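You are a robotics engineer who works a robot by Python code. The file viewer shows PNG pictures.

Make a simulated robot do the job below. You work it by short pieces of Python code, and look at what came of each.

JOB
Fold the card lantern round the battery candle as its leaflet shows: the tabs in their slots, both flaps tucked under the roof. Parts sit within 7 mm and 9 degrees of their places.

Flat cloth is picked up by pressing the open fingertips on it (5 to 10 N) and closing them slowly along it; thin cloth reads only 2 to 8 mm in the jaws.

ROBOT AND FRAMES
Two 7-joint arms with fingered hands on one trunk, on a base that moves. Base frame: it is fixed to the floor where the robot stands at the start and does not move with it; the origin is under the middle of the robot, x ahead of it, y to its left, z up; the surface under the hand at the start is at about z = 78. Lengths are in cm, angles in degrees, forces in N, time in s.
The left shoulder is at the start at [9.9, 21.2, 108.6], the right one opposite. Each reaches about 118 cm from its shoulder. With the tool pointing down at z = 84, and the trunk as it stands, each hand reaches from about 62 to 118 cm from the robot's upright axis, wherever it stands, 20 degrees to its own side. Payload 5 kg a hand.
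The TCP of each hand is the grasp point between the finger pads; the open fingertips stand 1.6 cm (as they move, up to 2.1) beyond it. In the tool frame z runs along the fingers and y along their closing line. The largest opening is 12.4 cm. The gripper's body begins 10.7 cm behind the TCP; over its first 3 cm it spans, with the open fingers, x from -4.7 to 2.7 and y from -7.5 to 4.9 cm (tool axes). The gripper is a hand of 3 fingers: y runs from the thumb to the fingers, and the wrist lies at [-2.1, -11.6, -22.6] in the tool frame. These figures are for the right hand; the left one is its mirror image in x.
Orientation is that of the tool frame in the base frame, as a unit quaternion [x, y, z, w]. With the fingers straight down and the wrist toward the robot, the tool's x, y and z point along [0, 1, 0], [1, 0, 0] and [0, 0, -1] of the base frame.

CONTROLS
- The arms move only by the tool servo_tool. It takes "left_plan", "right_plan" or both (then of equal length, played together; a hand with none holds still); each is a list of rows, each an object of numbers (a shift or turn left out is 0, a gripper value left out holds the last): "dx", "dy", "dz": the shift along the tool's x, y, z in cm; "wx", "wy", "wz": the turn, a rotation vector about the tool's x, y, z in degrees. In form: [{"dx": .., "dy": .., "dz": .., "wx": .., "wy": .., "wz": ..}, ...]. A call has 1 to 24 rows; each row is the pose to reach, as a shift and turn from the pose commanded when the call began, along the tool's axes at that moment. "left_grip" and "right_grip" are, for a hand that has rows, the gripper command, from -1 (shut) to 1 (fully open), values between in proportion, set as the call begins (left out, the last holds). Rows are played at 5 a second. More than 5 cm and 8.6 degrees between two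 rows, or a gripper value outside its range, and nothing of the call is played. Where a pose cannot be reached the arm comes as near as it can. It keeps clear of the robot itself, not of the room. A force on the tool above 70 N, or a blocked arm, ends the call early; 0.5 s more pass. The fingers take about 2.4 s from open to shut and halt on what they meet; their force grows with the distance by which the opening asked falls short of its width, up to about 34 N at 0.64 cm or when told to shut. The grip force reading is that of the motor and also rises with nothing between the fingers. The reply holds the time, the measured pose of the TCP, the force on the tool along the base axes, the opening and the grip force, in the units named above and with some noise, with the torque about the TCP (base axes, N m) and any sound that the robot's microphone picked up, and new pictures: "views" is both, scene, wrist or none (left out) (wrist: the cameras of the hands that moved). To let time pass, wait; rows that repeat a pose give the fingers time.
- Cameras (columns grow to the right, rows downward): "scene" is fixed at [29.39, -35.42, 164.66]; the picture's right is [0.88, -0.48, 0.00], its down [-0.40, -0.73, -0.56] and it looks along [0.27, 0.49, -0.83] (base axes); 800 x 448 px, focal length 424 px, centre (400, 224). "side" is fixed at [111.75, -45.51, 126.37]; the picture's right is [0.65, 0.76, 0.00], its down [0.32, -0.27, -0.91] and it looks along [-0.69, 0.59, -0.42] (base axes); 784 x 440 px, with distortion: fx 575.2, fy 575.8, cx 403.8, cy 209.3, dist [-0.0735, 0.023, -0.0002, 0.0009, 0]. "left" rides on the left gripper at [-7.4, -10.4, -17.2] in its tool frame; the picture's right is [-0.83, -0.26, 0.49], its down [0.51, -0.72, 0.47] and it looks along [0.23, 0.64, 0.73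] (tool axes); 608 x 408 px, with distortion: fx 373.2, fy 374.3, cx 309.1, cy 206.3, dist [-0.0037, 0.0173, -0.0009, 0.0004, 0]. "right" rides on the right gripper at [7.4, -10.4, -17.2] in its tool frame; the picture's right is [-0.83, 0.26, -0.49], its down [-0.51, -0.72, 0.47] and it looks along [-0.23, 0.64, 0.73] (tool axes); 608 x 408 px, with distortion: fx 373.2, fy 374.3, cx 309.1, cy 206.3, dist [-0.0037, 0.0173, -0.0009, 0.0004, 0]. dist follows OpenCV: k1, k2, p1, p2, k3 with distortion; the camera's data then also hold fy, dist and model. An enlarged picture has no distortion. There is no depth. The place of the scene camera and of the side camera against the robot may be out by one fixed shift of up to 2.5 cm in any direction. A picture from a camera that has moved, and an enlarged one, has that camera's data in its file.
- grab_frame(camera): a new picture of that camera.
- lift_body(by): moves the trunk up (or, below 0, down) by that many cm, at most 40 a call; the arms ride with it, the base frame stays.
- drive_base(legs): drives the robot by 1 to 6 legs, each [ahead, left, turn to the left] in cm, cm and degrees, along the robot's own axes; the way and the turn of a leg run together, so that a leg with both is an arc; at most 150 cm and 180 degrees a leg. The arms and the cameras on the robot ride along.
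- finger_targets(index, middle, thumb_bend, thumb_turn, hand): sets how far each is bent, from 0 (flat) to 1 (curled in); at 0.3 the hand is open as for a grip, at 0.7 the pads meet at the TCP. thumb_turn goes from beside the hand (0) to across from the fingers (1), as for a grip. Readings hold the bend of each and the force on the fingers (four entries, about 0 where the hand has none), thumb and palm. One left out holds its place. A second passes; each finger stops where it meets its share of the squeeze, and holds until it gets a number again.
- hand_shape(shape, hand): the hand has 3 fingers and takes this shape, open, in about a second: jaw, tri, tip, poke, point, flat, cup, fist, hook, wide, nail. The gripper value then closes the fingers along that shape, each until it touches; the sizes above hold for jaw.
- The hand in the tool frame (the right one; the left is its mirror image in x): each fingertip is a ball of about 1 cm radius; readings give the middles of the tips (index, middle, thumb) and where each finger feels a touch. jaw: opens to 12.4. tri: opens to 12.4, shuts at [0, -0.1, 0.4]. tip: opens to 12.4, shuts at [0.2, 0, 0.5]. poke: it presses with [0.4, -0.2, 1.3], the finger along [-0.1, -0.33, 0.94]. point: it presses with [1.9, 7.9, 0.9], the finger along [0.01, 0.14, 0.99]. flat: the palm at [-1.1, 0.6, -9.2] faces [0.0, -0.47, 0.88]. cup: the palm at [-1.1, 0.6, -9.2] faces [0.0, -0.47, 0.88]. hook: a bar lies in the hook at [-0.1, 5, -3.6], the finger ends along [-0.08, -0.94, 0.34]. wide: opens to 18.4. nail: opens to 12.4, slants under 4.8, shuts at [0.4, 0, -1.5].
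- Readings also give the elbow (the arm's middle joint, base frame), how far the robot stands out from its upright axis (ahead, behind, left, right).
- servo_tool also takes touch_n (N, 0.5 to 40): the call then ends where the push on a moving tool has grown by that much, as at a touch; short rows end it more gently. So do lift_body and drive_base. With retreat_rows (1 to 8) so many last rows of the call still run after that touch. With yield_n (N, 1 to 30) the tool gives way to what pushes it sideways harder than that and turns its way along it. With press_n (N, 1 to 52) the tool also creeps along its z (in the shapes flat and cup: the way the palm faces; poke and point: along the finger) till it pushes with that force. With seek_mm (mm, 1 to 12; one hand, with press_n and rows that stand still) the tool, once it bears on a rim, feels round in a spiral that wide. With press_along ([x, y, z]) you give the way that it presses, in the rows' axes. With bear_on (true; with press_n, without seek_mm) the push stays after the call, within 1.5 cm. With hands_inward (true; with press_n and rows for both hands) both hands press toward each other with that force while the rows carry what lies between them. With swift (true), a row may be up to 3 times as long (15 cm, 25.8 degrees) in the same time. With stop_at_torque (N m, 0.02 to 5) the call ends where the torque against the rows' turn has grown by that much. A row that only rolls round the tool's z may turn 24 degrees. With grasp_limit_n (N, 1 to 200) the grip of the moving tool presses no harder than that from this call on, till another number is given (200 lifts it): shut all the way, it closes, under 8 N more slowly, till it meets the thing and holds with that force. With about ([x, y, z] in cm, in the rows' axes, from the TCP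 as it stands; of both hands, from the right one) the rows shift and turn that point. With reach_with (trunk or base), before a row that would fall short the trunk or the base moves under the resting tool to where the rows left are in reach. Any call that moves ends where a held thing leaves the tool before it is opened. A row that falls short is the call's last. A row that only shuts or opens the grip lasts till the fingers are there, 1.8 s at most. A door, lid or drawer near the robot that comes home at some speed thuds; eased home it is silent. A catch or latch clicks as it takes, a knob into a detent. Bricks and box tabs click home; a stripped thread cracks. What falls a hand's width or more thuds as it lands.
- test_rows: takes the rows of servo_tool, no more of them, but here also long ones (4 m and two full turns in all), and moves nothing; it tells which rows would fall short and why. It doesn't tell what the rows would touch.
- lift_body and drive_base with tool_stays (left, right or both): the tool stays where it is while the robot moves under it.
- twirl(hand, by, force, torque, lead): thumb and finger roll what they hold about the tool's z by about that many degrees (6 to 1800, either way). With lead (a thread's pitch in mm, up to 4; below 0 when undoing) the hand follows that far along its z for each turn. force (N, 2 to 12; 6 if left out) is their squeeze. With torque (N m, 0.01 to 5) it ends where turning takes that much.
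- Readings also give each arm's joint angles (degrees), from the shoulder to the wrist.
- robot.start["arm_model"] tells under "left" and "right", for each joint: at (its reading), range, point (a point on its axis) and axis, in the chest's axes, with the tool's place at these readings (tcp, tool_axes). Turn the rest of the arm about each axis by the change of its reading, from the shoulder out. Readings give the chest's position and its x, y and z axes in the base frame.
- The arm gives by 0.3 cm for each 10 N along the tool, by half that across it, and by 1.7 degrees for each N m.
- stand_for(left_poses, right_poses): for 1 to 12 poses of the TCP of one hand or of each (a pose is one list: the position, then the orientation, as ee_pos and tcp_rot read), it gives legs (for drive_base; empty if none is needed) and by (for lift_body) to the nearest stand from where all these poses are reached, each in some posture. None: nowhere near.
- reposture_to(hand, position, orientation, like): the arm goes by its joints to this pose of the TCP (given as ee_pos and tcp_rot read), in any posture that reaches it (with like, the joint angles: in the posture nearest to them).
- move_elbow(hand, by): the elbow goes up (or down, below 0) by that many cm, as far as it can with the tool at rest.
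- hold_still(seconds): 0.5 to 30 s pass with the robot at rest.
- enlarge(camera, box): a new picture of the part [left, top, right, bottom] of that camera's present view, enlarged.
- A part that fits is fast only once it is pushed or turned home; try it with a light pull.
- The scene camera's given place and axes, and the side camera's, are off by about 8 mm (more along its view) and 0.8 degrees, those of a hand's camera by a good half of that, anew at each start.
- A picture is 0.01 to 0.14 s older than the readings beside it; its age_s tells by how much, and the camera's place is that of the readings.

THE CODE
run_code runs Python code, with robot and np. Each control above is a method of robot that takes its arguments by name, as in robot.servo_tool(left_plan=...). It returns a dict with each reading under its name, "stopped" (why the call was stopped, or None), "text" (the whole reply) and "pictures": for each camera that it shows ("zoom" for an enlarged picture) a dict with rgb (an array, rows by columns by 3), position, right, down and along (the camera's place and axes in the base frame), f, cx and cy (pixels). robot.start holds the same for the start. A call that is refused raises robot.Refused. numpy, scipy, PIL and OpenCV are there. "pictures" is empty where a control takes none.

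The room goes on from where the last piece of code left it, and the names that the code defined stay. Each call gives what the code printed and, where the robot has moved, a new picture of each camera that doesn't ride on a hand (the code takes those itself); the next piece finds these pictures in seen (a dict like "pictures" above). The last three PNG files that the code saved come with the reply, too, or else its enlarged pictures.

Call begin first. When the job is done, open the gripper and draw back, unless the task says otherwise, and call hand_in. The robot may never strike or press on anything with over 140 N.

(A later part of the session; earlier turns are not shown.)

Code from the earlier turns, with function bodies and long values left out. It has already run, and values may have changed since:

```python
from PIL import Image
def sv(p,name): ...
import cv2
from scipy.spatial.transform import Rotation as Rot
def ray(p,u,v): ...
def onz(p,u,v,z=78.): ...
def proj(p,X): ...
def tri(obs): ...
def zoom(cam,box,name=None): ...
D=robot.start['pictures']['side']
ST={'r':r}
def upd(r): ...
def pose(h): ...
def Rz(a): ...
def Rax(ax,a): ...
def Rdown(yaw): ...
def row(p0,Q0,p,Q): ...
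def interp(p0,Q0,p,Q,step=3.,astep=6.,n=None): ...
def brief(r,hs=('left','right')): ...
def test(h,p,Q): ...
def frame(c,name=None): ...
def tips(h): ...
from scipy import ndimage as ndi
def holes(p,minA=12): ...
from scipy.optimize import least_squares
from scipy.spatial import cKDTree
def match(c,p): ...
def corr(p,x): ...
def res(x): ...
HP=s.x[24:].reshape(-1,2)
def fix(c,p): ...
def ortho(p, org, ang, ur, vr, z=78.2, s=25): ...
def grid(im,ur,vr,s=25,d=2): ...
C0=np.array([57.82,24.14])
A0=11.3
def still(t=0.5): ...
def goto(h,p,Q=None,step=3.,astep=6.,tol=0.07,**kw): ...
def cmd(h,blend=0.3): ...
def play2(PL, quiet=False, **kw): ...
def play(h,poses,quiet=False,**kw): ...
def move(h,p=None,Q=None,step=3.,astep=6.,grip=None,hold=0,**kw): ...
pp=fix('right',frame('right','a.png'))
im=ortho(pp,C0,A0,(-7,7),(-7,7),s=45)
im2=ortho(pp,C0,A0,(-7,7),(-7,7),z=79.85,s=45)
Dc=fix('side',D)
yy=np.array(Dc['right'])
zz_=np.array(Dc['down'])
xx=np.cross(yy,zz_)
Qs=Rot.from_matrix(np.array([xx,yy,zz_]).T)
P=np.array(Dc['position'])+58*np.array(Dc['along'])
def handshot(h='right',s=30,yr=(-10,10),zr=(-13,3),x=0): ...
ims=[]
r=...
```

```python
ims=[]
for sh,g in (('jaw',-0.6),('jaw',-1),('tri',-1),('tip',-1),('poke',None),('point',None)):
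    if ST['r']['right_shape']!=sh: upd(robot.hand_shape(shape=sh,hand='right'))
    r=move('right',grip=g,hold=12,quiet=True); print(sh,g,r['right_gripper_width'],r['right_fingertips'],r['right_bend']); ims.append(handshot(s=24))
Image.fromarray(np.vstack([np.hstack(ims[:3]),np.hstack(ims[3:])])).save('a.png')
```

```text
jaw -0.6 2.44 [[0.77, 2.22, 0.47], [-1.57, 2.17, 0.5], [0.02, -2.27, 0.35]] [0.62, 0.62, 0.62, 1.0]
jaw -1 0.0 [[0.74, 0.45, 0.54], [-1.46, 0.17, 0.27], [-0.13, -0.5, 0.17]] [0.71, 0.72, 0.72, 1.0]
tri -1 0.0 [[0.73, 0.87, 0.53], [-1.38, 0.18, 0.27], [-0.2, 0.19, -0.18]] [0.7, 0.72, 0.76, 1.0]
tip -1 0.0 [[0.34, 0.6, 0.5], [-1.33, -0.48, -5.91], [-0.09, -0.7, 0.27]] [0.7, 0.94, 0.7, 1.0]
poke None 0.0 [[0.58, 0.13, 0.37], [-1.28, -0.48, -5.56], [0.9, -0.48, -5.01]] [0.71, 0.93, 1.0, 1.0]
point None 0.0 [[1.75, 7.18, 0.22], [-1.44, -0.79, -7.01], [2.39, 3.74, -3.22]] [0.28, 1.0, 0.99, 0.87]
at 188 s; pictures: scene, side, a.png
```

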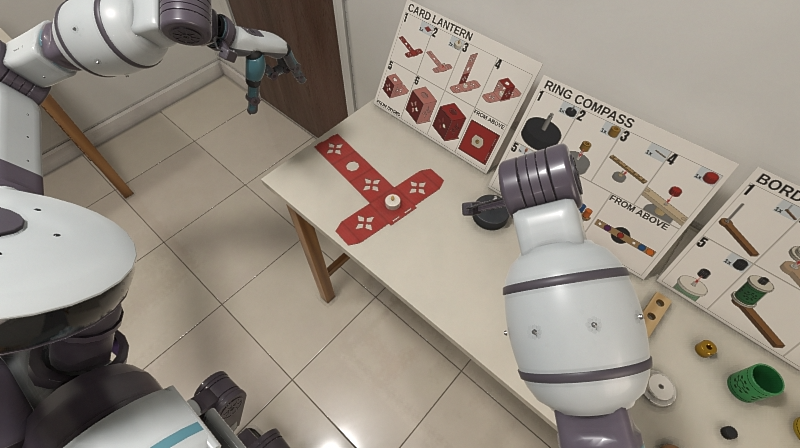

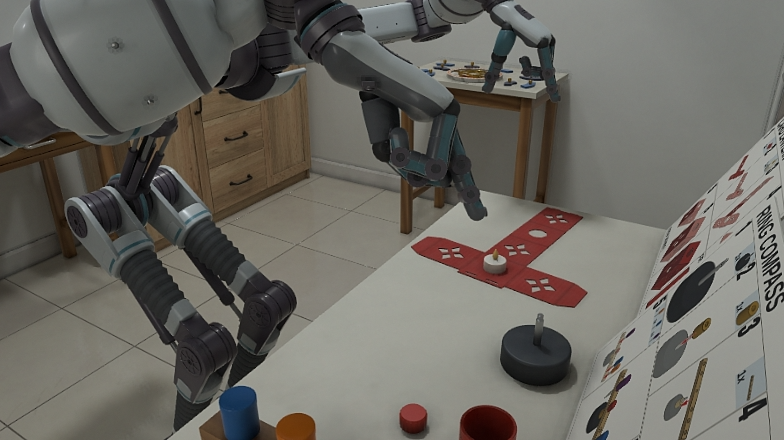

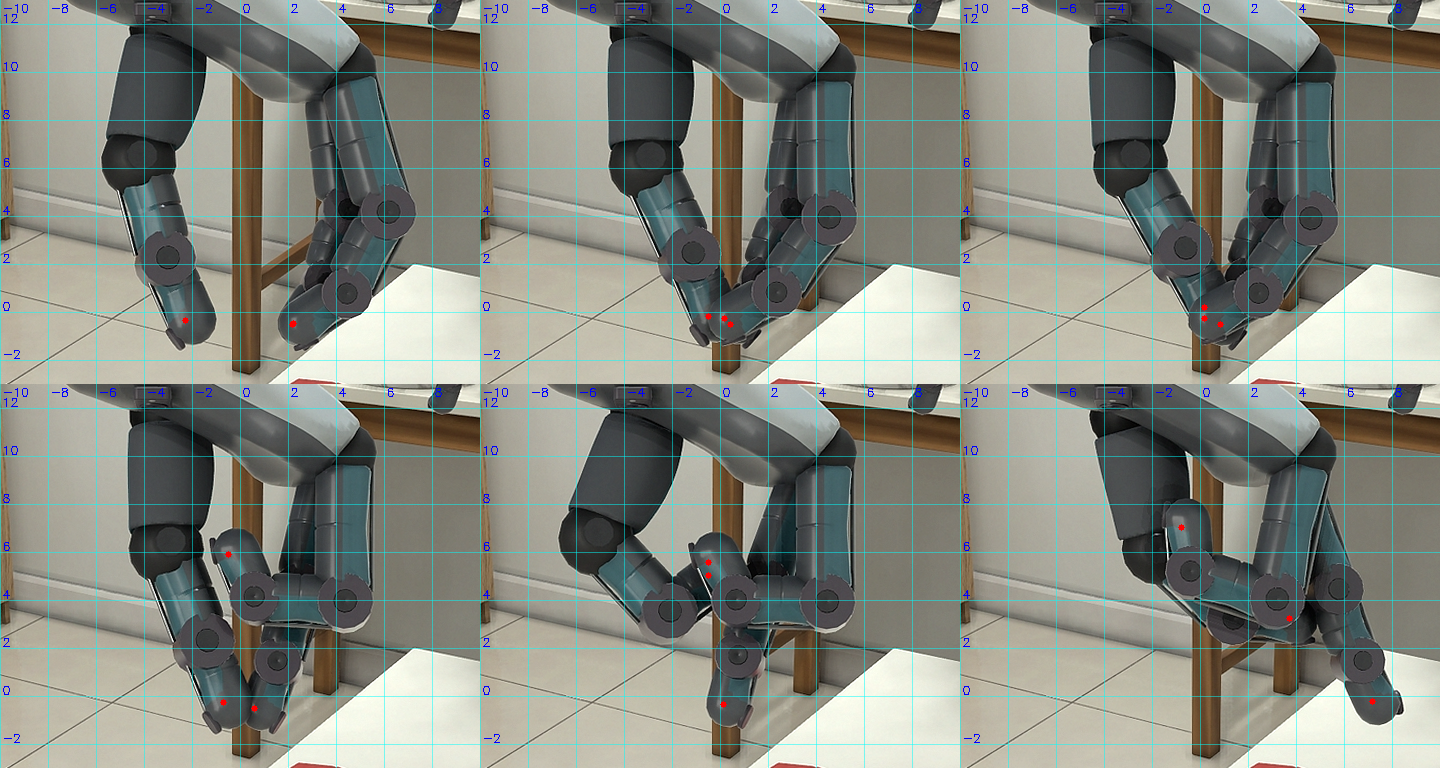

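```python
TA=19.3
def T(a,b,z=78.): 
    c,s=np.cos(np.radians(TA)),np.sin(np.radians(TA)); return np.array([C0[0]+a*c-b*s,C0[1]+a*s+b*c,z])
def Tinv(X):
    X=np.atleast_2d(X); c,s=np.cos(np.radians(TA)),np.sin(np.radians(TA)); d=X[:,:2]-C0
    return np.c_[d[:,0]*c+d[:,1]*s,-d[:,0]*s+d[:,1]*c,X[:,2]].squeeze()
CARD={'c':C0.copy(),'a':A0}
def K(u,v,z=78.):
    c,s=np.cos(np.radians(CARD['a'])),np.sin(np.radians(CARD['a'])); return np.array([CARD['c'][0]+u*c-v*s,CARD['c'][1]+u*s+v*c,z])
def Kinv(X):
    X=np.atleast_2d(X); c,s=np.cos(np.radians(CARD['a'])),np.sin(np.radians(CARD['a'])); d=X[:,:2]-CARD['c']
    return np.c_[d[:,0]*c+d[:,1]*s,-d[:,0]*s+d[:,1]*c,X[:,2]].squeeze()
move('right',[60,5,102],Rdown(11.3),quiet=True)
upd(robot.hand_shape(shape='tri',hand='right'))
move('right',K(0,-2.2,90),Rdown(11.3),grip=0.6,hold=4,quiet=True)
move('right',K(0,-2.2,81),Rdown(11.3),step=1.5,hold=2)
print(Kinv(tips('right')))
r=move('right',K(0,-2.2,79.2),step=0.3,touch_n=3)
r=still(); brief(r,('right',)); print(Kinv(tips('right')))
zoom('side',[420,210,560,300],'a.png')
```

```text
t=195.4 stopped=None
 r pos [58.5  22.32 80.88] F [-0.36  0.4  -0.08] T [ 0.02  0.   -0.05] w 9.67 g 0.1 ff [0.0, 0.1, 0.1, 0.1, 0.1, 0.0]
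[[ 6.23 -0.66 80.41]
 [ 6.19 -3.1  80.43]
 [-5.64 -1.95 80.58]]
t=197.1 stopped=stopped in row 6 (right hand): the force on the tool changed by as much as was asked; the commanded pose now lies on the row's line, as far along as the tool got
 r pos [58.25 22.01 79.72] F [0.  0.4 0.2] T [ 0.04 -0.06  0.01] w 9.68 g 0.1 ff [0.0, 0.4, 0.0, 0.0, 0.1, 0.0]
  ! right_touch: [-, [-1.77, 6.07, 1.59], -]
  ! stopped in row 6 (right hand): the force on the tool changed by as much as was asked; the commanded pose now lies on the row's line, as far along as the tool got
t=197.6 stopped=None
 r pos [58.25 22.01 79.73] F [ 0.3  -0.36  0.24] T [ 0.03 -0.04 -0.01] w 9.68 g 0.1 ff [0.0, 0.6, 0.0, 0.0, 0.0, 0.0]
  ! right_touch: [-, [-1.81, 6.03, 1.55], -]
[[ 5.92 -0.9  79.26]
 [ 5.89 -3.34 79.28]
 [-5.94 -2.22 79.43]]
at 198 s; pictures: scene, side, a.png
```

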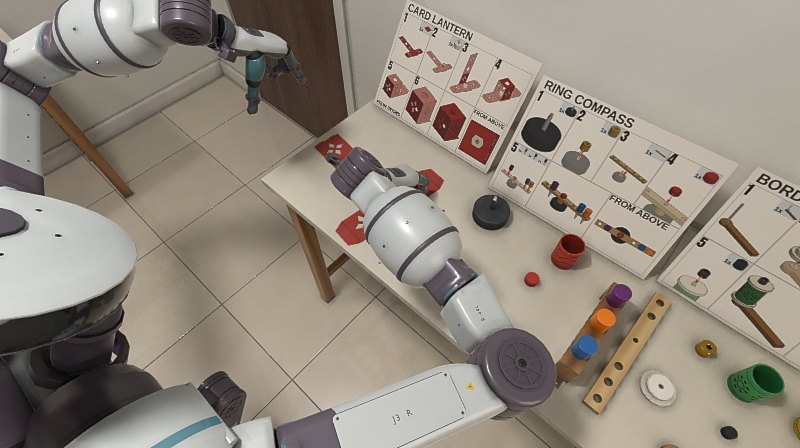

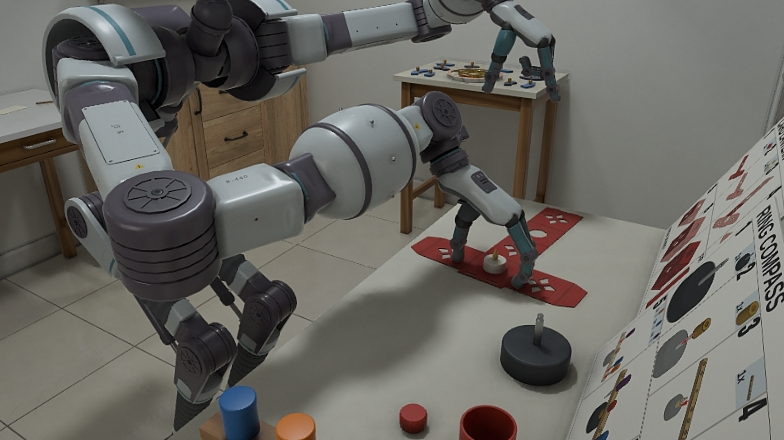

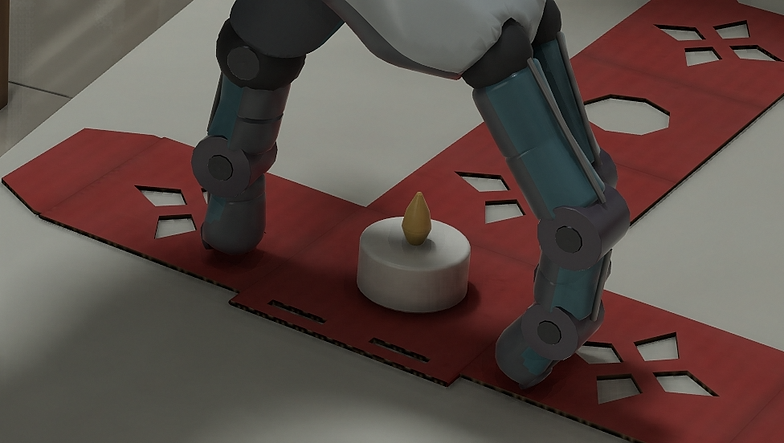

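```python
p,Q=pose('right')
r=move('right',p,Rax(K(0,1,0)-K(0,0,0),-0.6)*Q,hold=4,press_n=4)
p,Q=pose('right'); off=Kinv(p)
newc=T(-3,6)[:2]
old=dict(CARD); CARD={'c':newc,'a':19.3}
r=move('right',K(off[0],off[1],p[2]),Rz(8)*Q,step=0.4,astep=1,hold=1,press_n=4)
zoom('side',[400,190,600,310],'a.png')
```

```text
t=198.7 stopped=None
 r pos [58.24 21.95 79.72] F [-0.02 -0.22  3.17] T [-0.04 -0.09  0.02] w 9.65 g 0.1 ff [0.1, 2.4, 0.0, 0.0, 1.3, 0.0]
  ! right_touch: [-, [-1.55, 5.98, 1.62], [0.45, -6.8, 1.31]]
t=202.8 stopped=None
 r pos [53.89 26.75 79.72] F [ 0. -1.  3.] T [-0.06  0.    0.05] w 9.96 g 0.1 ff [0.0, 1.6, 0.1, 0.0, 2.3, 0.0]
  ! right_touch: [-, [-1.25, 6.04, 1.62], [0.36, -6.78, 1.38]]
at 203 s; pictures: scene, side, a.png
```

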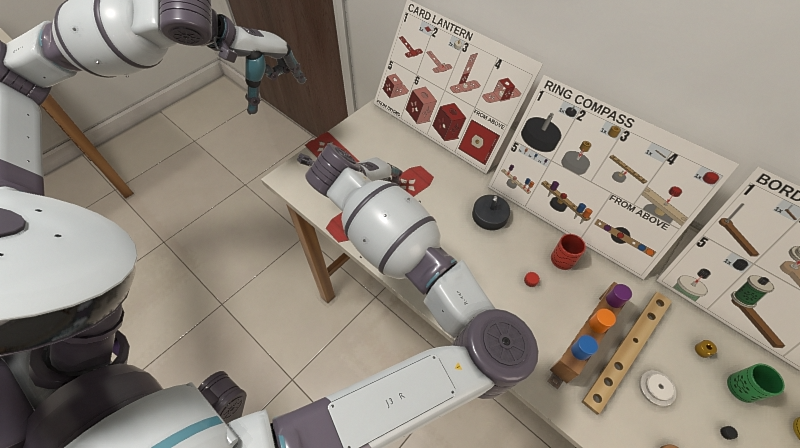

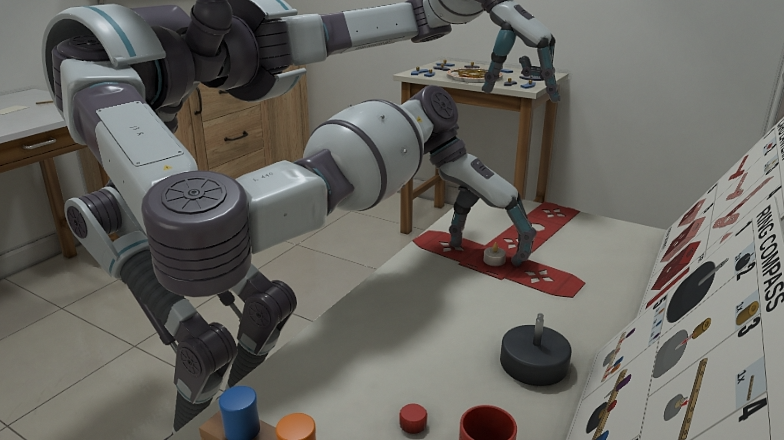

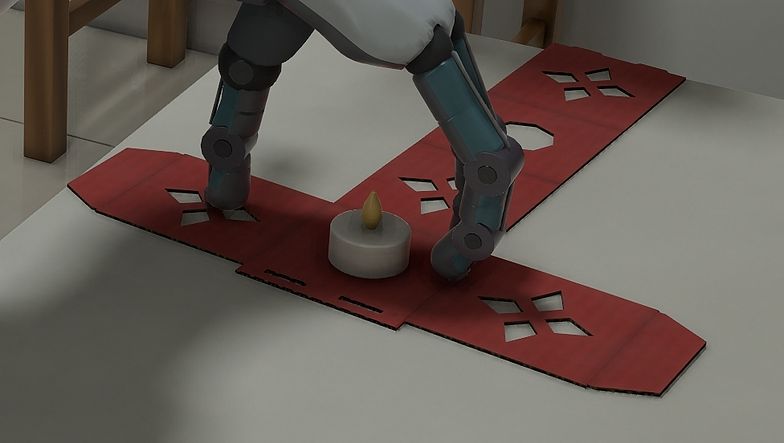

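```python
p,Q=pose('right'); move('right',p+[0,0,6],step=1.5,quiet=True)
move('right',T(-3,-8,96),Rdown(19.3),hold=2,quiet=True)
c,s=np.cos(np.radians(A0)),np.sin(np.radians(A0))
HM=(HP-C0)@np.array([[c,-s],[s,c]])
print(HM)
def cardfit(p,guess,sel=None,show=True):
    im=p['rgb'].astype(float); red=(im[...,0]-0.5*(im[...,1]+im[...,2]))/(im.sum(2)+1)
    lab,n=ndi.label(~(red>0.11)); X=[]
    for i,sl in enumerate(ndi.find_objects(lab)):
        ys,xs=np.nonzero(lab[sl]==i+1); ys=ys+sl[0].start; xs=xs+sl[1].start
        if len(xs)<12 or len(xs)>6000 or xs.min()==0 or ys.min()==0 or xs.max()==im.shape[1]-1 or ys.max()==im.shape[0]-1: continue
        X.append(onz(p,xs.mean(),ys.mean(),78.1)[:2])
    X=np.array(X); M=HM if sel is None else HM[sel]; best=None
    for da in range(-8,9,2):
      for dx in np.arange(-4,4.1,0.8):
        for dy in np.arange(-4,4.1,0.8):
            a=np.radians(guess['a']+da); P=M@np.array([[np.cos(a),np.sin(a)],[-np.sin(a),np.cos(a)]])+guess['c']+[dx,dy]
            d=np.min(np.linalg.norm(P[:,None]-X[None],axis=2),1); sc=np.minimum(d,1).sum()
            if best is None or sc<best[0]: best=(sc,np.r_[guess['c']+[dx,dy],a])
    x=best[1]
    for thr in (1,0.6,0.35):
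        f=lambda x:M@np.array([[np.cos(x[2]),np.sin(x[2])],[-np.sin(x[2]),np.cos(x[2])]])+x[:2]
        d,i=cKDTree(X).query(f(x)); ok=d<thr
        x=least_squares(lambda x:(f(x)[ok]-X[i[ok]]).ravel(),x).x
    if show: print('n',ok.sum(),'rms %.2f'%np.sqrt(np.mean(d[ok]**2)),'c',x[:2],'T',Tinv(np.r_[x[:2],78]),'ang %.1f'%np.degrees(x[2]))
    return {'c':x[:2],'a':float(np.degrees(x[2]))}
g={'c':T(-1.5,3)[:2],'a':15}
CARD=cardfit(fix('side',zoom('side',[400,190,600,310],'a.png')),g)
cardfit(fix('right',frame('right','b.png')),g)
r=upd(robot.hand_shape(shape='wide',hand='right')); print(r['right_fingertips'])
```

```text
[[ -0.    27.08]
 [  1.55  25.49]
 [ -1.56  25.51]
 [ -0.01  23.9 ]
 [ -0.02  17.01]
 [ -0.    10.08]
 [  1.56   8.5 ]
 [  8.75   1.59]
 [ 10.32   0.01]
 [ -1.58   8.51]
 [ -0.01   6.91]
 [  7.16   0.01]
 [  8.74  -1.58]
 [  2.02  -4.02]
 [ -8.73   1.59]
 [ -2.02  -4.02]
 [ -7.16  -0.  ]
 [-10.31  -0.  ]
 [ -8.73  -1.58]]
n 19 rms 0.04 c [56.   26.21] T [-1.03  2.56 78.  ] ang 11.9
n 10 rms 0.03 c [56.1  26.18] T [-0.95  2.49 78.  ] ang 12.0
[[0.88, 9.99, -1.92], [-1.54, 9.69, -1.55], [-0.01, -10.25, -1.88]]
at 207 s; pictures: scene, side, a.png, b.png
```

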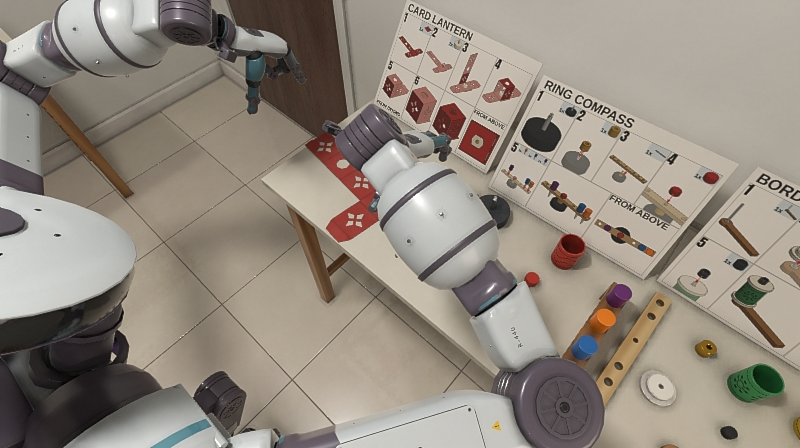

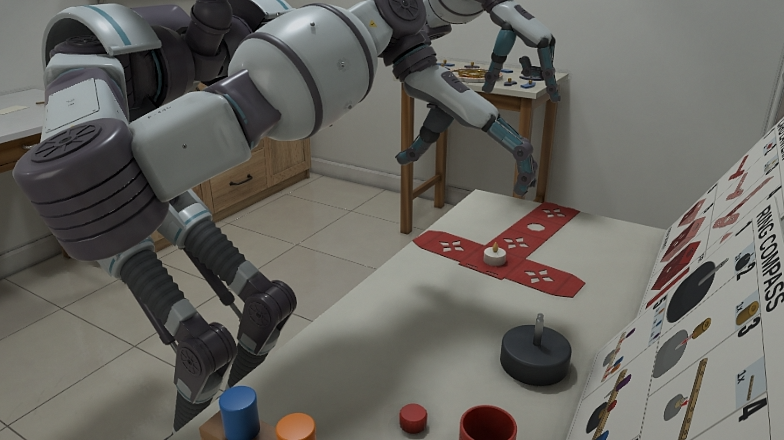

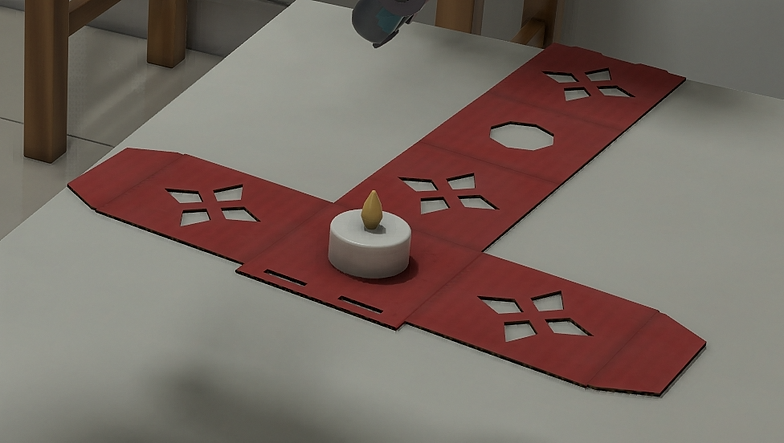

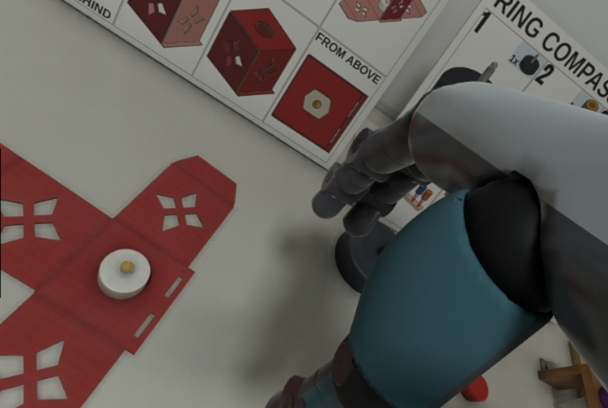

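```python
r=upd(robot.hand_shape(shape='point',hand='right')); print(r['right_fingertips'],r['right_bend'])
def at(h,X,Q,i=0):
    # TCP position that puts fingertip i's middle at X
    return np.array(X)-Q.apply(ST['r'][h+'_fingertips'][i])
def pitch(Q,a): return Q*Rot.from_euler('x',a,degrees=True)   # about the tool's x
Qp=pitch(Rdown(45),-15)
print(Qp.apply([0,0,1]),Qp.apply([0,1,0]))
X=K(0,4.9,84)
print(test('right',at('right',X,Qp),Qp))
move('right',at('right',K(0,4.9,90),Qp),Qp,quiet=True)
move('right',at('right',K(-2,5.6,81),Qp),Qp,hold=2)
zoom('side',[400,190,600,310],'a.png'); print(Kinv(tips('right')))
```

```text
[[1.86, 8.22, -0.21], [-1.46, -0.93, -6.58], [2.32, 4.09, -3.34]] [0.25, 0.98, 0.99, 0.64]
[ 0.18  0.18 -0.97] [0.68 0.68 0.26]
every row is in reach
right fingertips at the last pose, as now bent (base frame): [[55.2, 31.3, 83.6], [50.1, 21.6, 87.4], [51.5, 28.2, 85.5]]
t=211.3 stopped=None
 r pos [49.28 24.86 79.02] F [ 0.05  0.09 -0.11] T [-0.02  0.    0.  ] w 11.91 g 0.1 ff [0.0, 0.0, 0.1, 0.0, 0.0, 0.0]
[[-1.68  5.65 81.01]
 [-8.21 -2.53 85.43]
 [-5.85  3.49 83.08]]
at 211 s; pictures: scene, side, a.png
```

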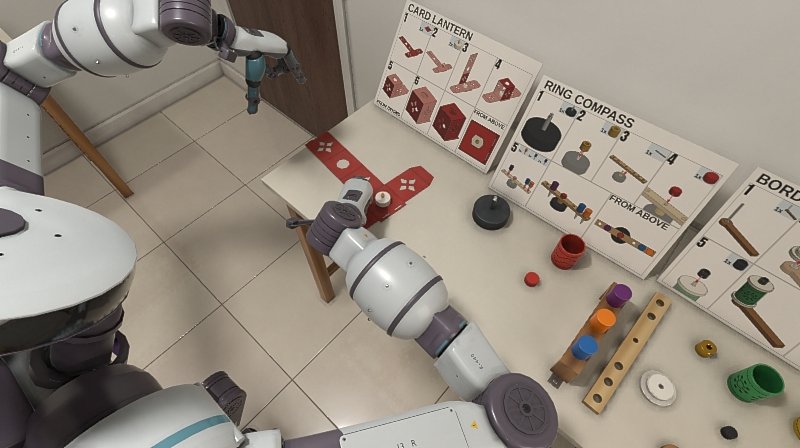

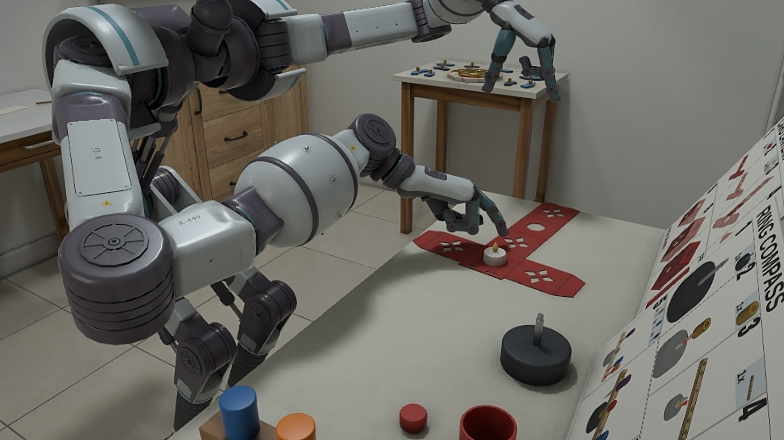

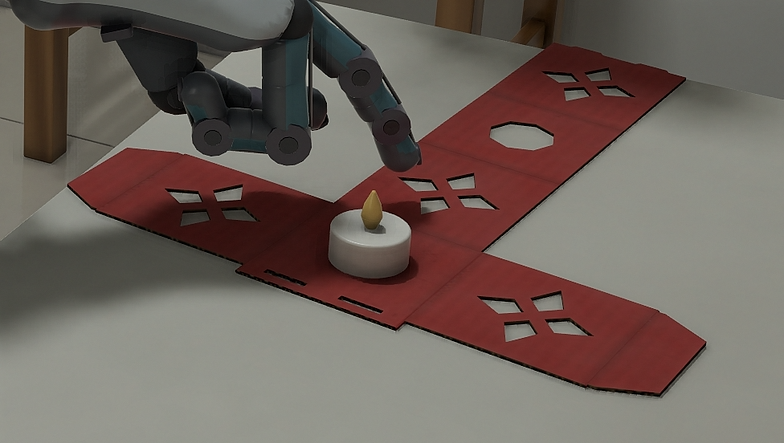

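```python
Qp=pitch(Rdown(45),-4)
move('right',at('right',K(-2,5.6,81),Qp),Qp,hold=1,quiet=True)
r=move('right',at('right',K(-2,5.6,78.7),Qp),Qp,step=0.3,touch_n=2)
dn=list(Qp.inv().apply([0,0,-1]))
r=move('right',hold=3,press_n=3,press_along=dn)
p,Q=pose('right'); d=T(-2,3.9)-T(0,0)
r=move('right',p+d,Q,step=0.3,hold=1,press_n=3,press_along=dn)
p,Q=pose('right'); move('right',p+[0,0,5],step=1.5,quiet=True)
g={'c':T(-2.5,5.5)[:2],'a':12}
move('right',T(-6,-12,90),Q,quiet=True)
CARD=cardfit(fix('side',zoom('side',[400,180,600,300],'a.png')),g)
```

```text
t=214.5 stopped=stopped in row 8 (right hand): the force on the tool changed by as much as was asked; the commanded pose now lies on the row's line, as far along as the tool got
 r pos [48.69 24.64 78.38] F [ 0.  -0.2  1.5] T [ 0.12 -0.1  -0.04] w 11.91 g 0.0 ff [1.4, 0.2, 0.0, 0.0, 0.1, 0.1]
  ! right_touch: [[1.93, 7.71, 0.8], -, -]
  ! stopped in row 8 (right hand): the force on the tool changed by as much as was asked; the commanded pose now lies on the row's line, as far along as the tool got
t=215.8 stopped=None
 r pos [48.67 24.61 78.33] F [ 0.05 -0.36  2.26] T [ 0.09 -0.05  0.  ] w 11.91 g 0.1 ff [1.4, 0.1, 0.1, 0.0, 0.1, 0.0]
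  ! right_touch: [[1.94, 7.87, 0.69], -, -]
t=219.3 stopped=None
 r pos [45.52 27.47 78.37] F [-0.5 -0.8  2.1] T [ 0.19 -0.18 -0.04] w 0.01 g 0.1 ff [3.1, 0.0, 0.0, 0.0, 0.1, 0.1]
  ! right_touch: [[1.89, 7.66, 0.79], -, -]
n 18 rms 0.03 c [52.74 28.98] T [-3.2   6.24 78.  ] ang 9.3
at 222 s; pictures: scene, side, a.png
```

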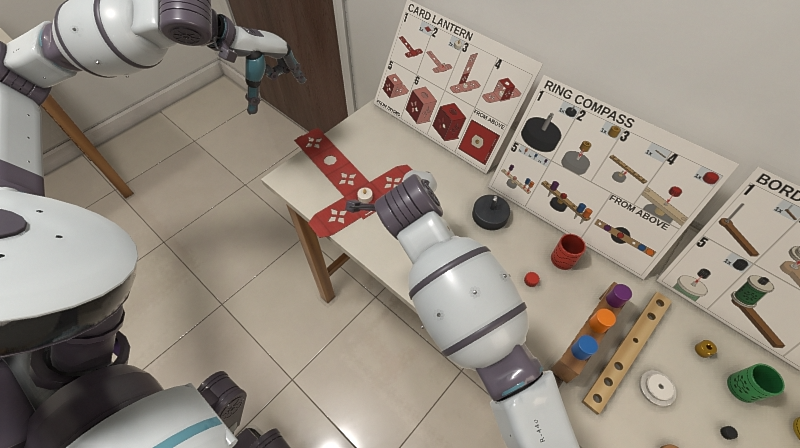

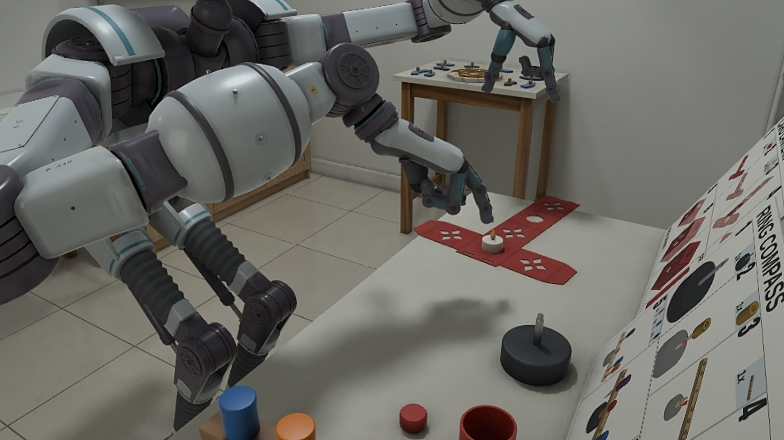

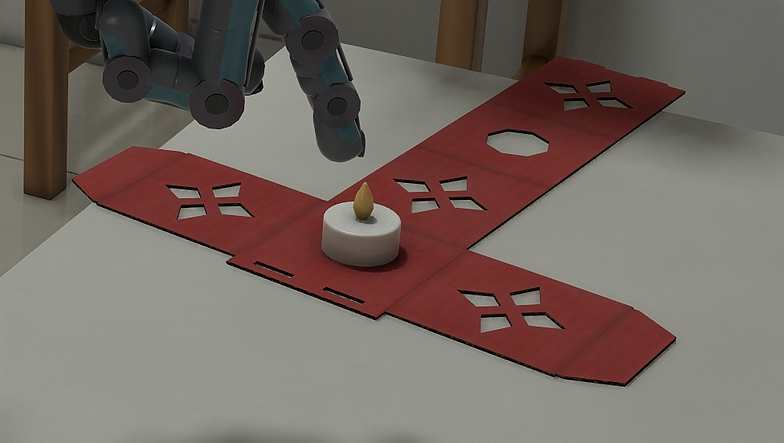

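```python
def U(): return K(1,0,0)-K(0,0,0)
def V(): return K(0,1,0)-K(0,0,0)
Z=np.array([0,0,1.])
def frameYZ(y,z):
    z=np.array(z,float); z/=np.linalg.norm(z); y=np.array(y,float); y-=z*(y@z); y/=np.linalg.norm(y)
    return Rot.from_matrix(np.array([np.cross(y,z),y,z]).T)
move('right',T(-8,-22,95),quiet=True)
r=upd(robot.hand_shape(shape='point',hand='left')); print(r['left_fingertips'],r['left_joint angles'])
QL=Rz(20)*frameYZ(-V(),U())
X=K(0,34,76)
print(Tinv(at('left',X,QL)),Tinv(pose('left')[0]))
print(test('left',at('left',X+[0,0,15],QL),QL))
print(test('left',at('left',X,QL),QL))
print(test('left',at('left',K(0,3,102),QL),QL))
```

```text
[[-1.86, 7.85, -0.13], [1.31, -0.88, -6.3], [-2.33, 4.07, -3.32]] [133.7, 70.4, -75.2, 121.9, 74.7, -83.8, 51.2]
[ 1.45 47.48 77.86] [ -7.08  27.84 102.55]
every row is in reach
left fingertips at the last pose, as now bent (base frame): [[47.3, 62.5, 90.9], [37.6, 67.2, 94.1], [42.7, 64.3, 90.5]]
every row is in reach
left fingertips at the last pose, as now bent (base frame): [[47.3, 62.5, 75.9], [37.6, 67.2, 79.1], [42.7, 64.3, 75.5]]
every row is in reach
left fingertips at the last pose, as now bent (base frame): [[52.3, 32.0, 101.9], [42.6, 36.6, 105.2], [47.7, 33.7, 101.5]]
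at 225 s; pictures: scene, side
```

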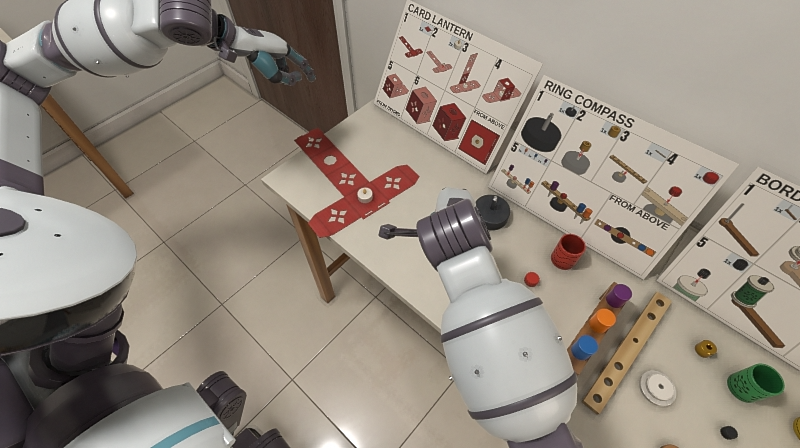

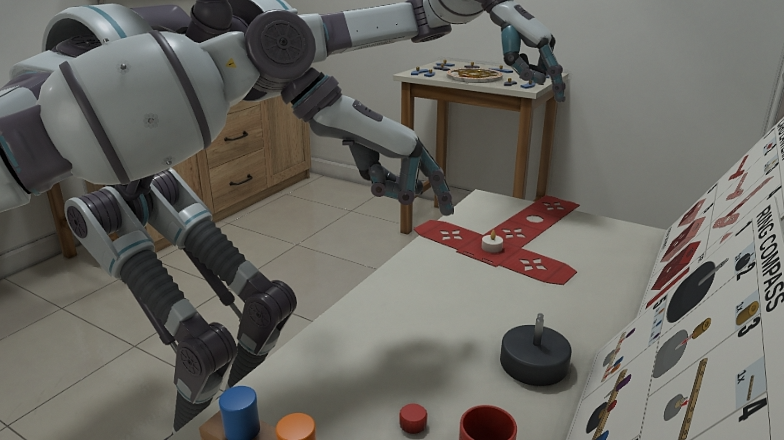

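```python
move('left',at('left',K(-4,36,95),QL),QL,step=3,astep=6)
move('left',at('left',K(-2,35,76),QL),QL,step=2,touch_n=4)
move('left',at('left',K(-1.5,28.2,76),QL),QL,step=1,touch_n=3,hold=1)
print(Kinv(tips('left')),ST['r']['left_joint angles'])
zoom('scene',[250,90,430,240],'a.png'); zoom('side',[460,150,620,270],'b.png')
```

```text
t=230.0 stopped=None
 l pos [39.18 70.75 96.6 ] F [0.  0.1 0.5] T [ 0.    0.   -0.03] w 0.01 g 0.0 ff [0.0, 0.0, 0.0, 0.0, 0.0, 0.0]
t=238.1 stopped=None
 l pos [41.17 70.   77.83] F [ 0.1 -0.6  0.7] T [-0.01  0.04 -0.01] w 0.01 g 0.2 ff [0.0, 0.0, 0.1, 0.0, 0.1, 0.0]
t=241.3 stopped=None
 l pos [42.81 63.46 77.92] F [0.1 0.8 0.3] T [0.   0.   0.01] w 0.01 g 0.0 ff [0.1, 0.1, 0.0, 0.0, 0.1, 0.1]
[[ -1.51  28.22  76.04]
 [-11.03  34.14  79.32]
 [ -6.05  31.07  75.63]] [131.0, 84.9, -130.9, 111.7, 82.5, 34.2, -96.2]
at 241 s; pictures: scene, side, a.png, b.png
```

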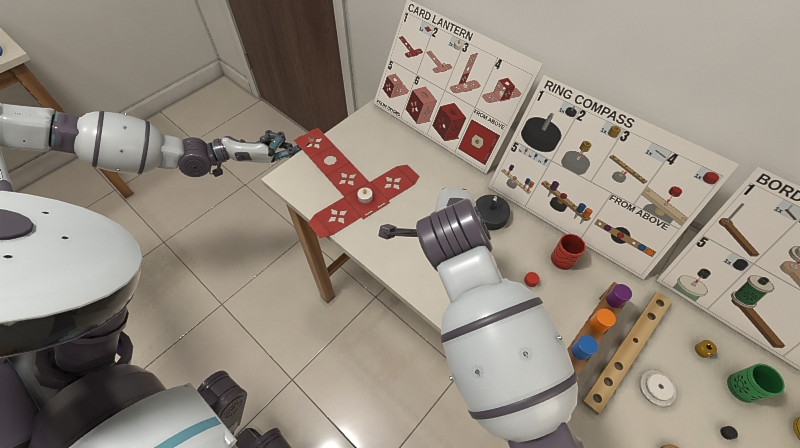

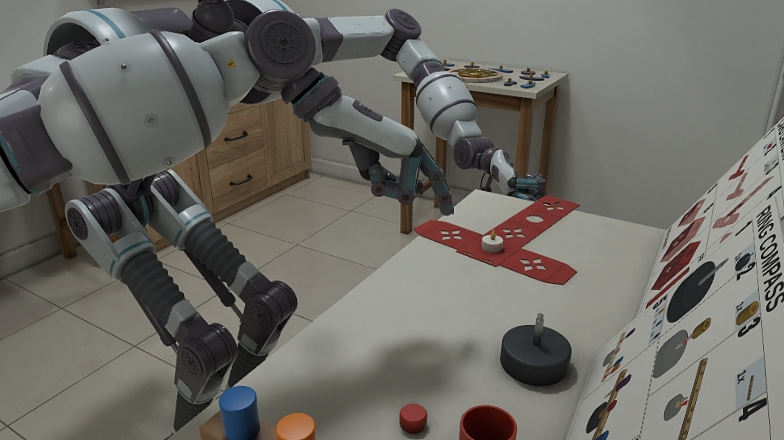

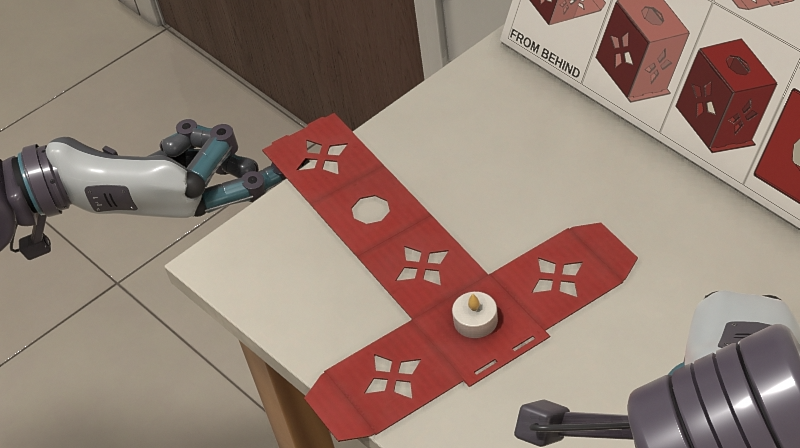

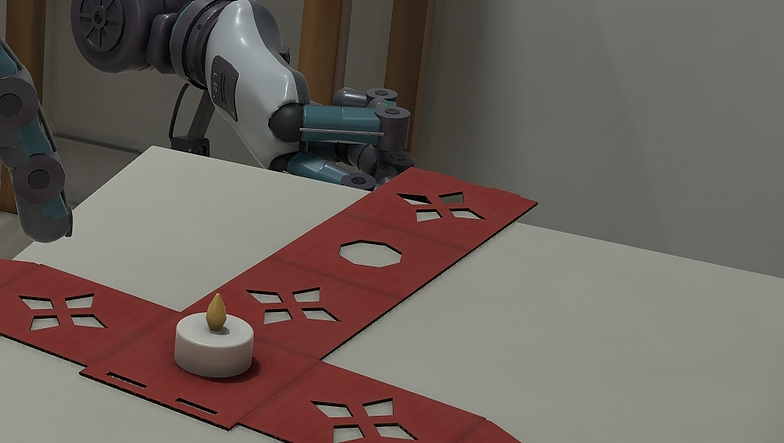

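```python
ZH=78.1
def rot2(a): a=np.radians(a); return np.array([np.cos(a),np.sin(a)])
def strip_pt(u,s,h,n=0.):
    # s: flat coordinate v, h: three hinge angles, n: offset toward the inner face
    P=np.array([4.,ZH]); a=0; b=4.
    if s<=4: return K(u,s,ZH+n)
    for hi,e in zip(h,(13.,21.,99.)):
        a+=hi
        if s<=e: P=P+rot2(a)*(s-b)+n*rot2(a+90); break
        P=P+rot2(a)*(e-b); b=e
    return K(u,P[0],P[1])
def side_pt(sg,s,v,h,n=0.):
    P=np.array([4.3,ZH]); a=0; b=4.3
    for hi,e in zip(h,(13.05,99.)):
        a+=hi
        if s<=e: P=P+rot2(a)*(s-b)+n*rot2(a+90); break
        P=P+rot2(a)*(e-b); b=e
    return K(sg*P[0],v,P[1])
KITE=[(0.55,0),(1.35,0.8),(2.85,0),(1.35,-0.8)]
def star(c):
    out=[]
    for k in range(4):
        a=k*np.pi/2; out.append([(c[0]+x*np.cos(a)-y*np.sin(a),c[1]+x*np.sin(a)+y*np.cos(a)) for x,y in KITE])
    return out
def model(h=(0,0,0),F=(0,0),N=(0,0)):
    L=[]; w=4.05
    L.append([K(u,v,ZH+0.1) for u,v in [(-4.3,4),(4.3,4),(4.3,-4.8),(-4.3,-4.8)]])
    for sg in(1,-1): L.append([K(sg*u,v,ZH+0.1) for u,v in [(0.95,-3.8),(3.05,-3.8),(3.05,-4.2),(0.95,-4.2)]])
    SP=[[(-w,4),(w,4),(w,13),(-w,13)],[(-w,13),(w,13),(w,21),(-w,21)],[(-w,21),(w,21),(w,29.85),(2.95,29.85),(2.8,30.1),(1.2,30.1),(1.05,29.85),(-1.05,29.85),(-1.2,30.1),(-2.8,30.1),(-2.95,29.85),(-w,29.85)]]
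    SP+=star((0,8.5))+star((0,25.5))+[[(1.77*np.cos(k*np.pi/4),17+1.77*np.sin(k*np.pi/4)) for k in range(8)]]
    for poly in SP: L.append([strip_pt(u,s,h) for u,s in poly])
    for sg,hh in((1,F),(-1,N)):
        for poly in [[(4.3,-4),(13.05,-4),(13.05,4),(4.3,4)],[(13.05,-3.85),(13.4,-3.85),(15.85,-2.6),(15.85,2.6),(13.4,3.85),(13.05,3.85)]]+star((8.74,0)):
            L.append([side_pt(sg,s,v,hh) for s,v in poly])
    return L
def overlay(p,name=None,col=(0,255,0),gain=1.3,**kw):
    im=np.ascontiguousarray(np.clip(p['rgb']*gain,0,255).astype(np.uint8))
    for poly in model(**kw):
        uv=proj(p,np.array(poly)); cv2.polylines(im,[np.round(uv*16).astype(np.int32)],True,col,1,cv2.LINE_AA,4)
    if name: Image.fromarray(im).save(name)
    return im
def Zs(box): return fix('side',zoom('side',box))
def Zc(box): return fix('scene',zoom('scene',box))
r=move('left',at('left',K(-1.5,28.2,80),QL),QL,step=0.5,hold=3)
overlay(Zs([400,160,620,300]),'a.png',h=(7,0,0)); overlay(Zc([250,90,430,240]),'b.png',h=(7,0,0))
```

```text
t=243.6 stopped=None
 l pos [42.87 63.62 81.8 ] F [ 0.22 -0.01 -0.16] T [ 0.   -0.02  0.  ] w 0.01 g 0.1 ff [0.1, 0.1, 0.0, 0.0, 0.0, 0.0]
at 244 s; pictures: scene, side, a.png, b.png
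```

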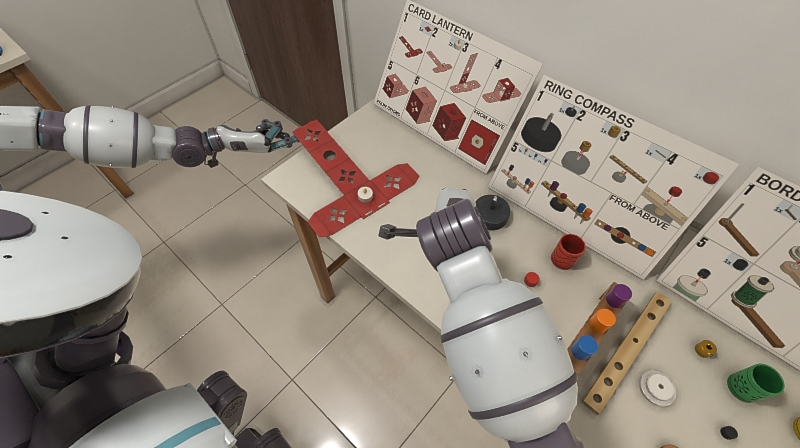

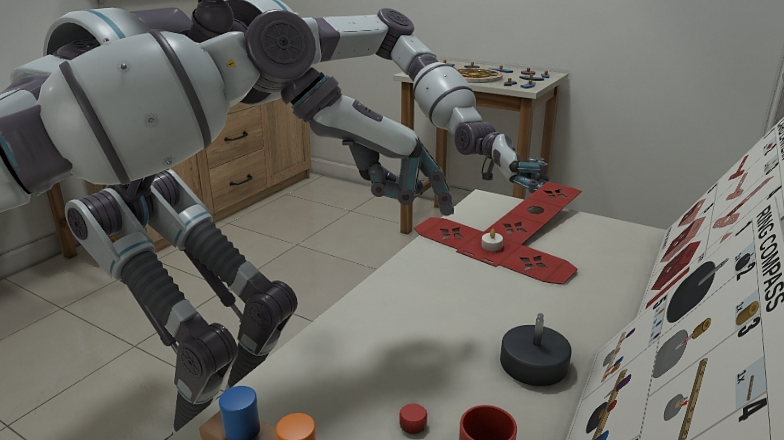

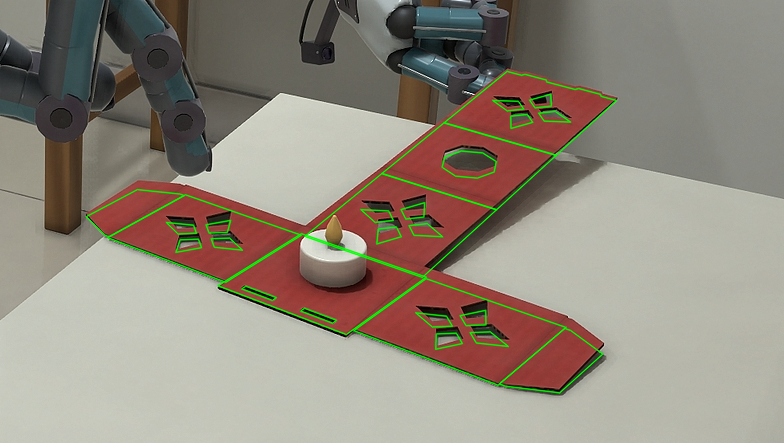

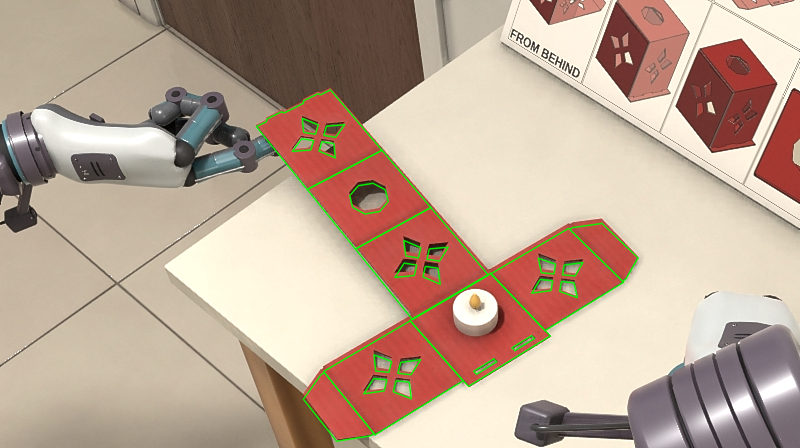

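```python
r=move('left',at('left',K(-1.5,28.2,76.2),QL),QL,step=0.5,hold=2)
CARD=cardfit(Zs([400,180,600,300]),CARD)
QR=Rax(V(),10)*pitch(Rdown(CARD['a']+90),-2)
print(QR.apply([0,0,-1])@U())
X=K(11,2.4,79.2)
print(test('right',at('right',X+[0,0,8],QR),QR)); print(test('right',at('right',X,QR),QR))
pt=at('right',X,QR)
print('wrist',Tinv(pt+QR.apply([-2.1,-11.6,-22.6])),'cam',Kinv(pt+QR.apply([7.4,-10.4,-17.2])),'knuckle',Tinv(pt+QR.apply([-3.7,4,-4])))
```

```text
t=245.7 stopped=None
 l pos [42.88 63.43 78.16] F [ 0.28 -0.15  0.53] T [ 0.   -0.01 -0.02] w 0.01 g 0.1 ff [0.0, 0.0, 0.1, 0.0, 0.0, 0.0]
n 18 rms 0.08 c [52.73 28.96] T [-3.21  6.23 78.  ] ang 9.7
0.17354239588891282
every row is in reach
right fingertips at the last pose, as now bent (base frame): [[63.0, 33.5, 87.5], [68.9, 25.5, 93.4], [63.9, 29.4, 90.7]]
every row is in reach
right fingertips at the last pose, as now bent (base frame): [[63.0, 33.5, 79.5], [68.8, 25.5, 85.4], [63.9, 29.4, 82.7]]
wrist [ 12.31 -14.42 100.06] cam [  8.44 -16.4   96.44] knuckle [13.47  1.86 82.02]
at 246 s; pictures: scene, side, 233_zoom.png
```

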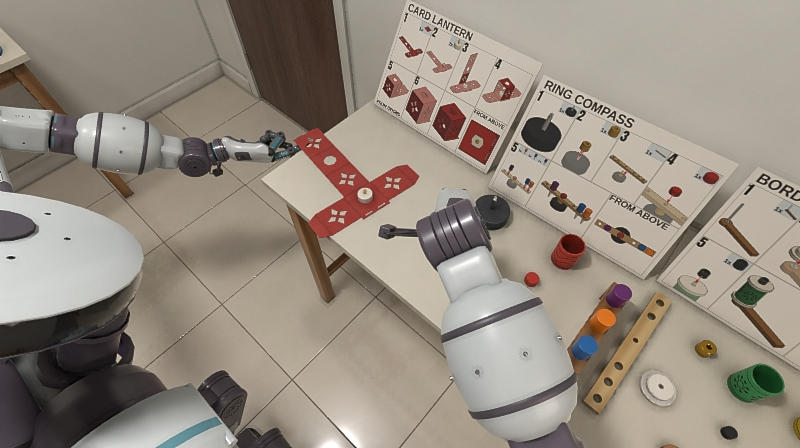

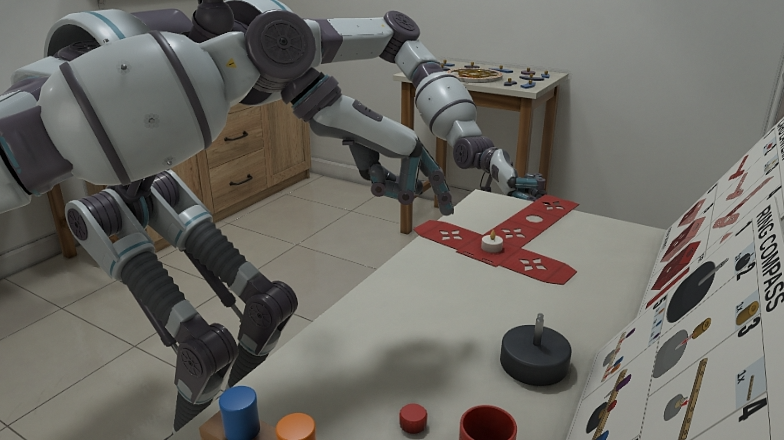

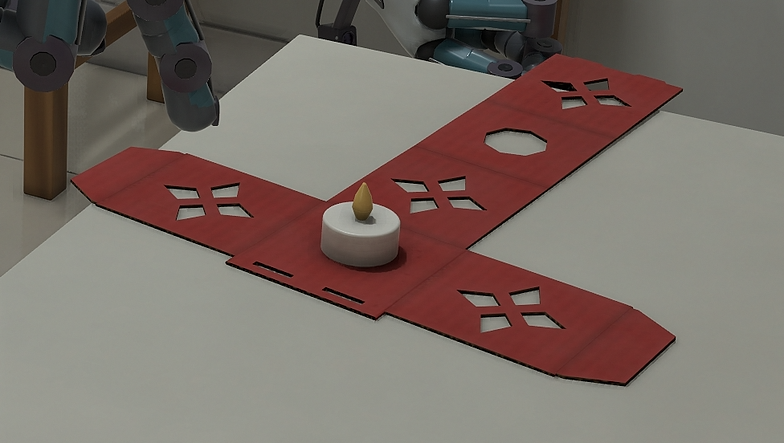

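```python
CARD['a']=9.4
move('right',at('right',K(6,0,92),QR),QR,step=2.5,astep=5)
move('right',at('right',K(11,2.4,81),QR),QR,step=1.5,touch_n=4,hold=1)
r=move('right',at('right',K(11,2.4,78.7),QR),QR,step=0.3,touch_n=2)
dn=list(QR.inv().apply([0,0,-1]))
r=move('right',hold=6,press_n=6,press_along=dn,bear_on=True)
print(Kinv(tips('right')),r['right_joint angles'],Tinv(np.array(r['right_elbow'])))
overlay(Zs([400,160,620,300]),'a.png'); overlay(fix('right',frame('right')),'b.png')
```

```text
t=248.6 stopped=None
 r pos [61.68 22.68 91.46] F [ 0.3  0.5 -0.7] T [-0.02 -0.03  0.  ] w 11.93 g 0.0 ff [0.0, 0.0, 0.0, 0.1, 0.0, 0.0]
t=253.9 stopped=None
 r pos [66.2  26.24 80.16] F [-0.3  0.3 -0.1] T [ 0.04 -0.03 -0.02] w 11.93 g 0.1 ff [0.1, 0.0, 0.1, 0.1, 0.0, 0.1]
t=256.2 stopped=stopped in row 8 (right hand): the force on the tool changed by as much as was asked; the commanded pose now lies on the row's line, as far along as the tool got
 r pos [66.28 25.88 78.35] F [-0.2 -0.9  0.9] T [ 0.09  0.01 -0.01] w 0.00 g 0.0 ff [1.5, 0.1, 0.0, 0.1, 0.1, 0.0]
  ! right_touch: [[1.61, 7.84, 0.82], -, -]
  ! stopped in row 8 (right hand): the force on the tool changed by as much as was asked; the commanded pose now lies on the row's line, as far along as the tool got
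t=257.7 stopped=None
 r pos [66.33 25.85 78.2 ] F [ 0.17 -0.56  3.75] T [0.45 0.21 0.04] w 0.00 g 0.1 ff [6.4, 0.0, 0.0, 0.1, 0.0, 0.1]
  ! right_still pressing with: 6
  ! right_touch: [[1.63, 8.19, 0.73], -, -]
[[11.06  2.49 78.93]
 [15.51 -6.43 84.65]
 [11.2  -1.8  81.95]] [108.3, 25.4, -67.4, 72.9, 101.3, -72.0, -36.9] [-22.28 -41.91  94.51]
at 258 s; pictures: scene, side, a.png, b.png
```

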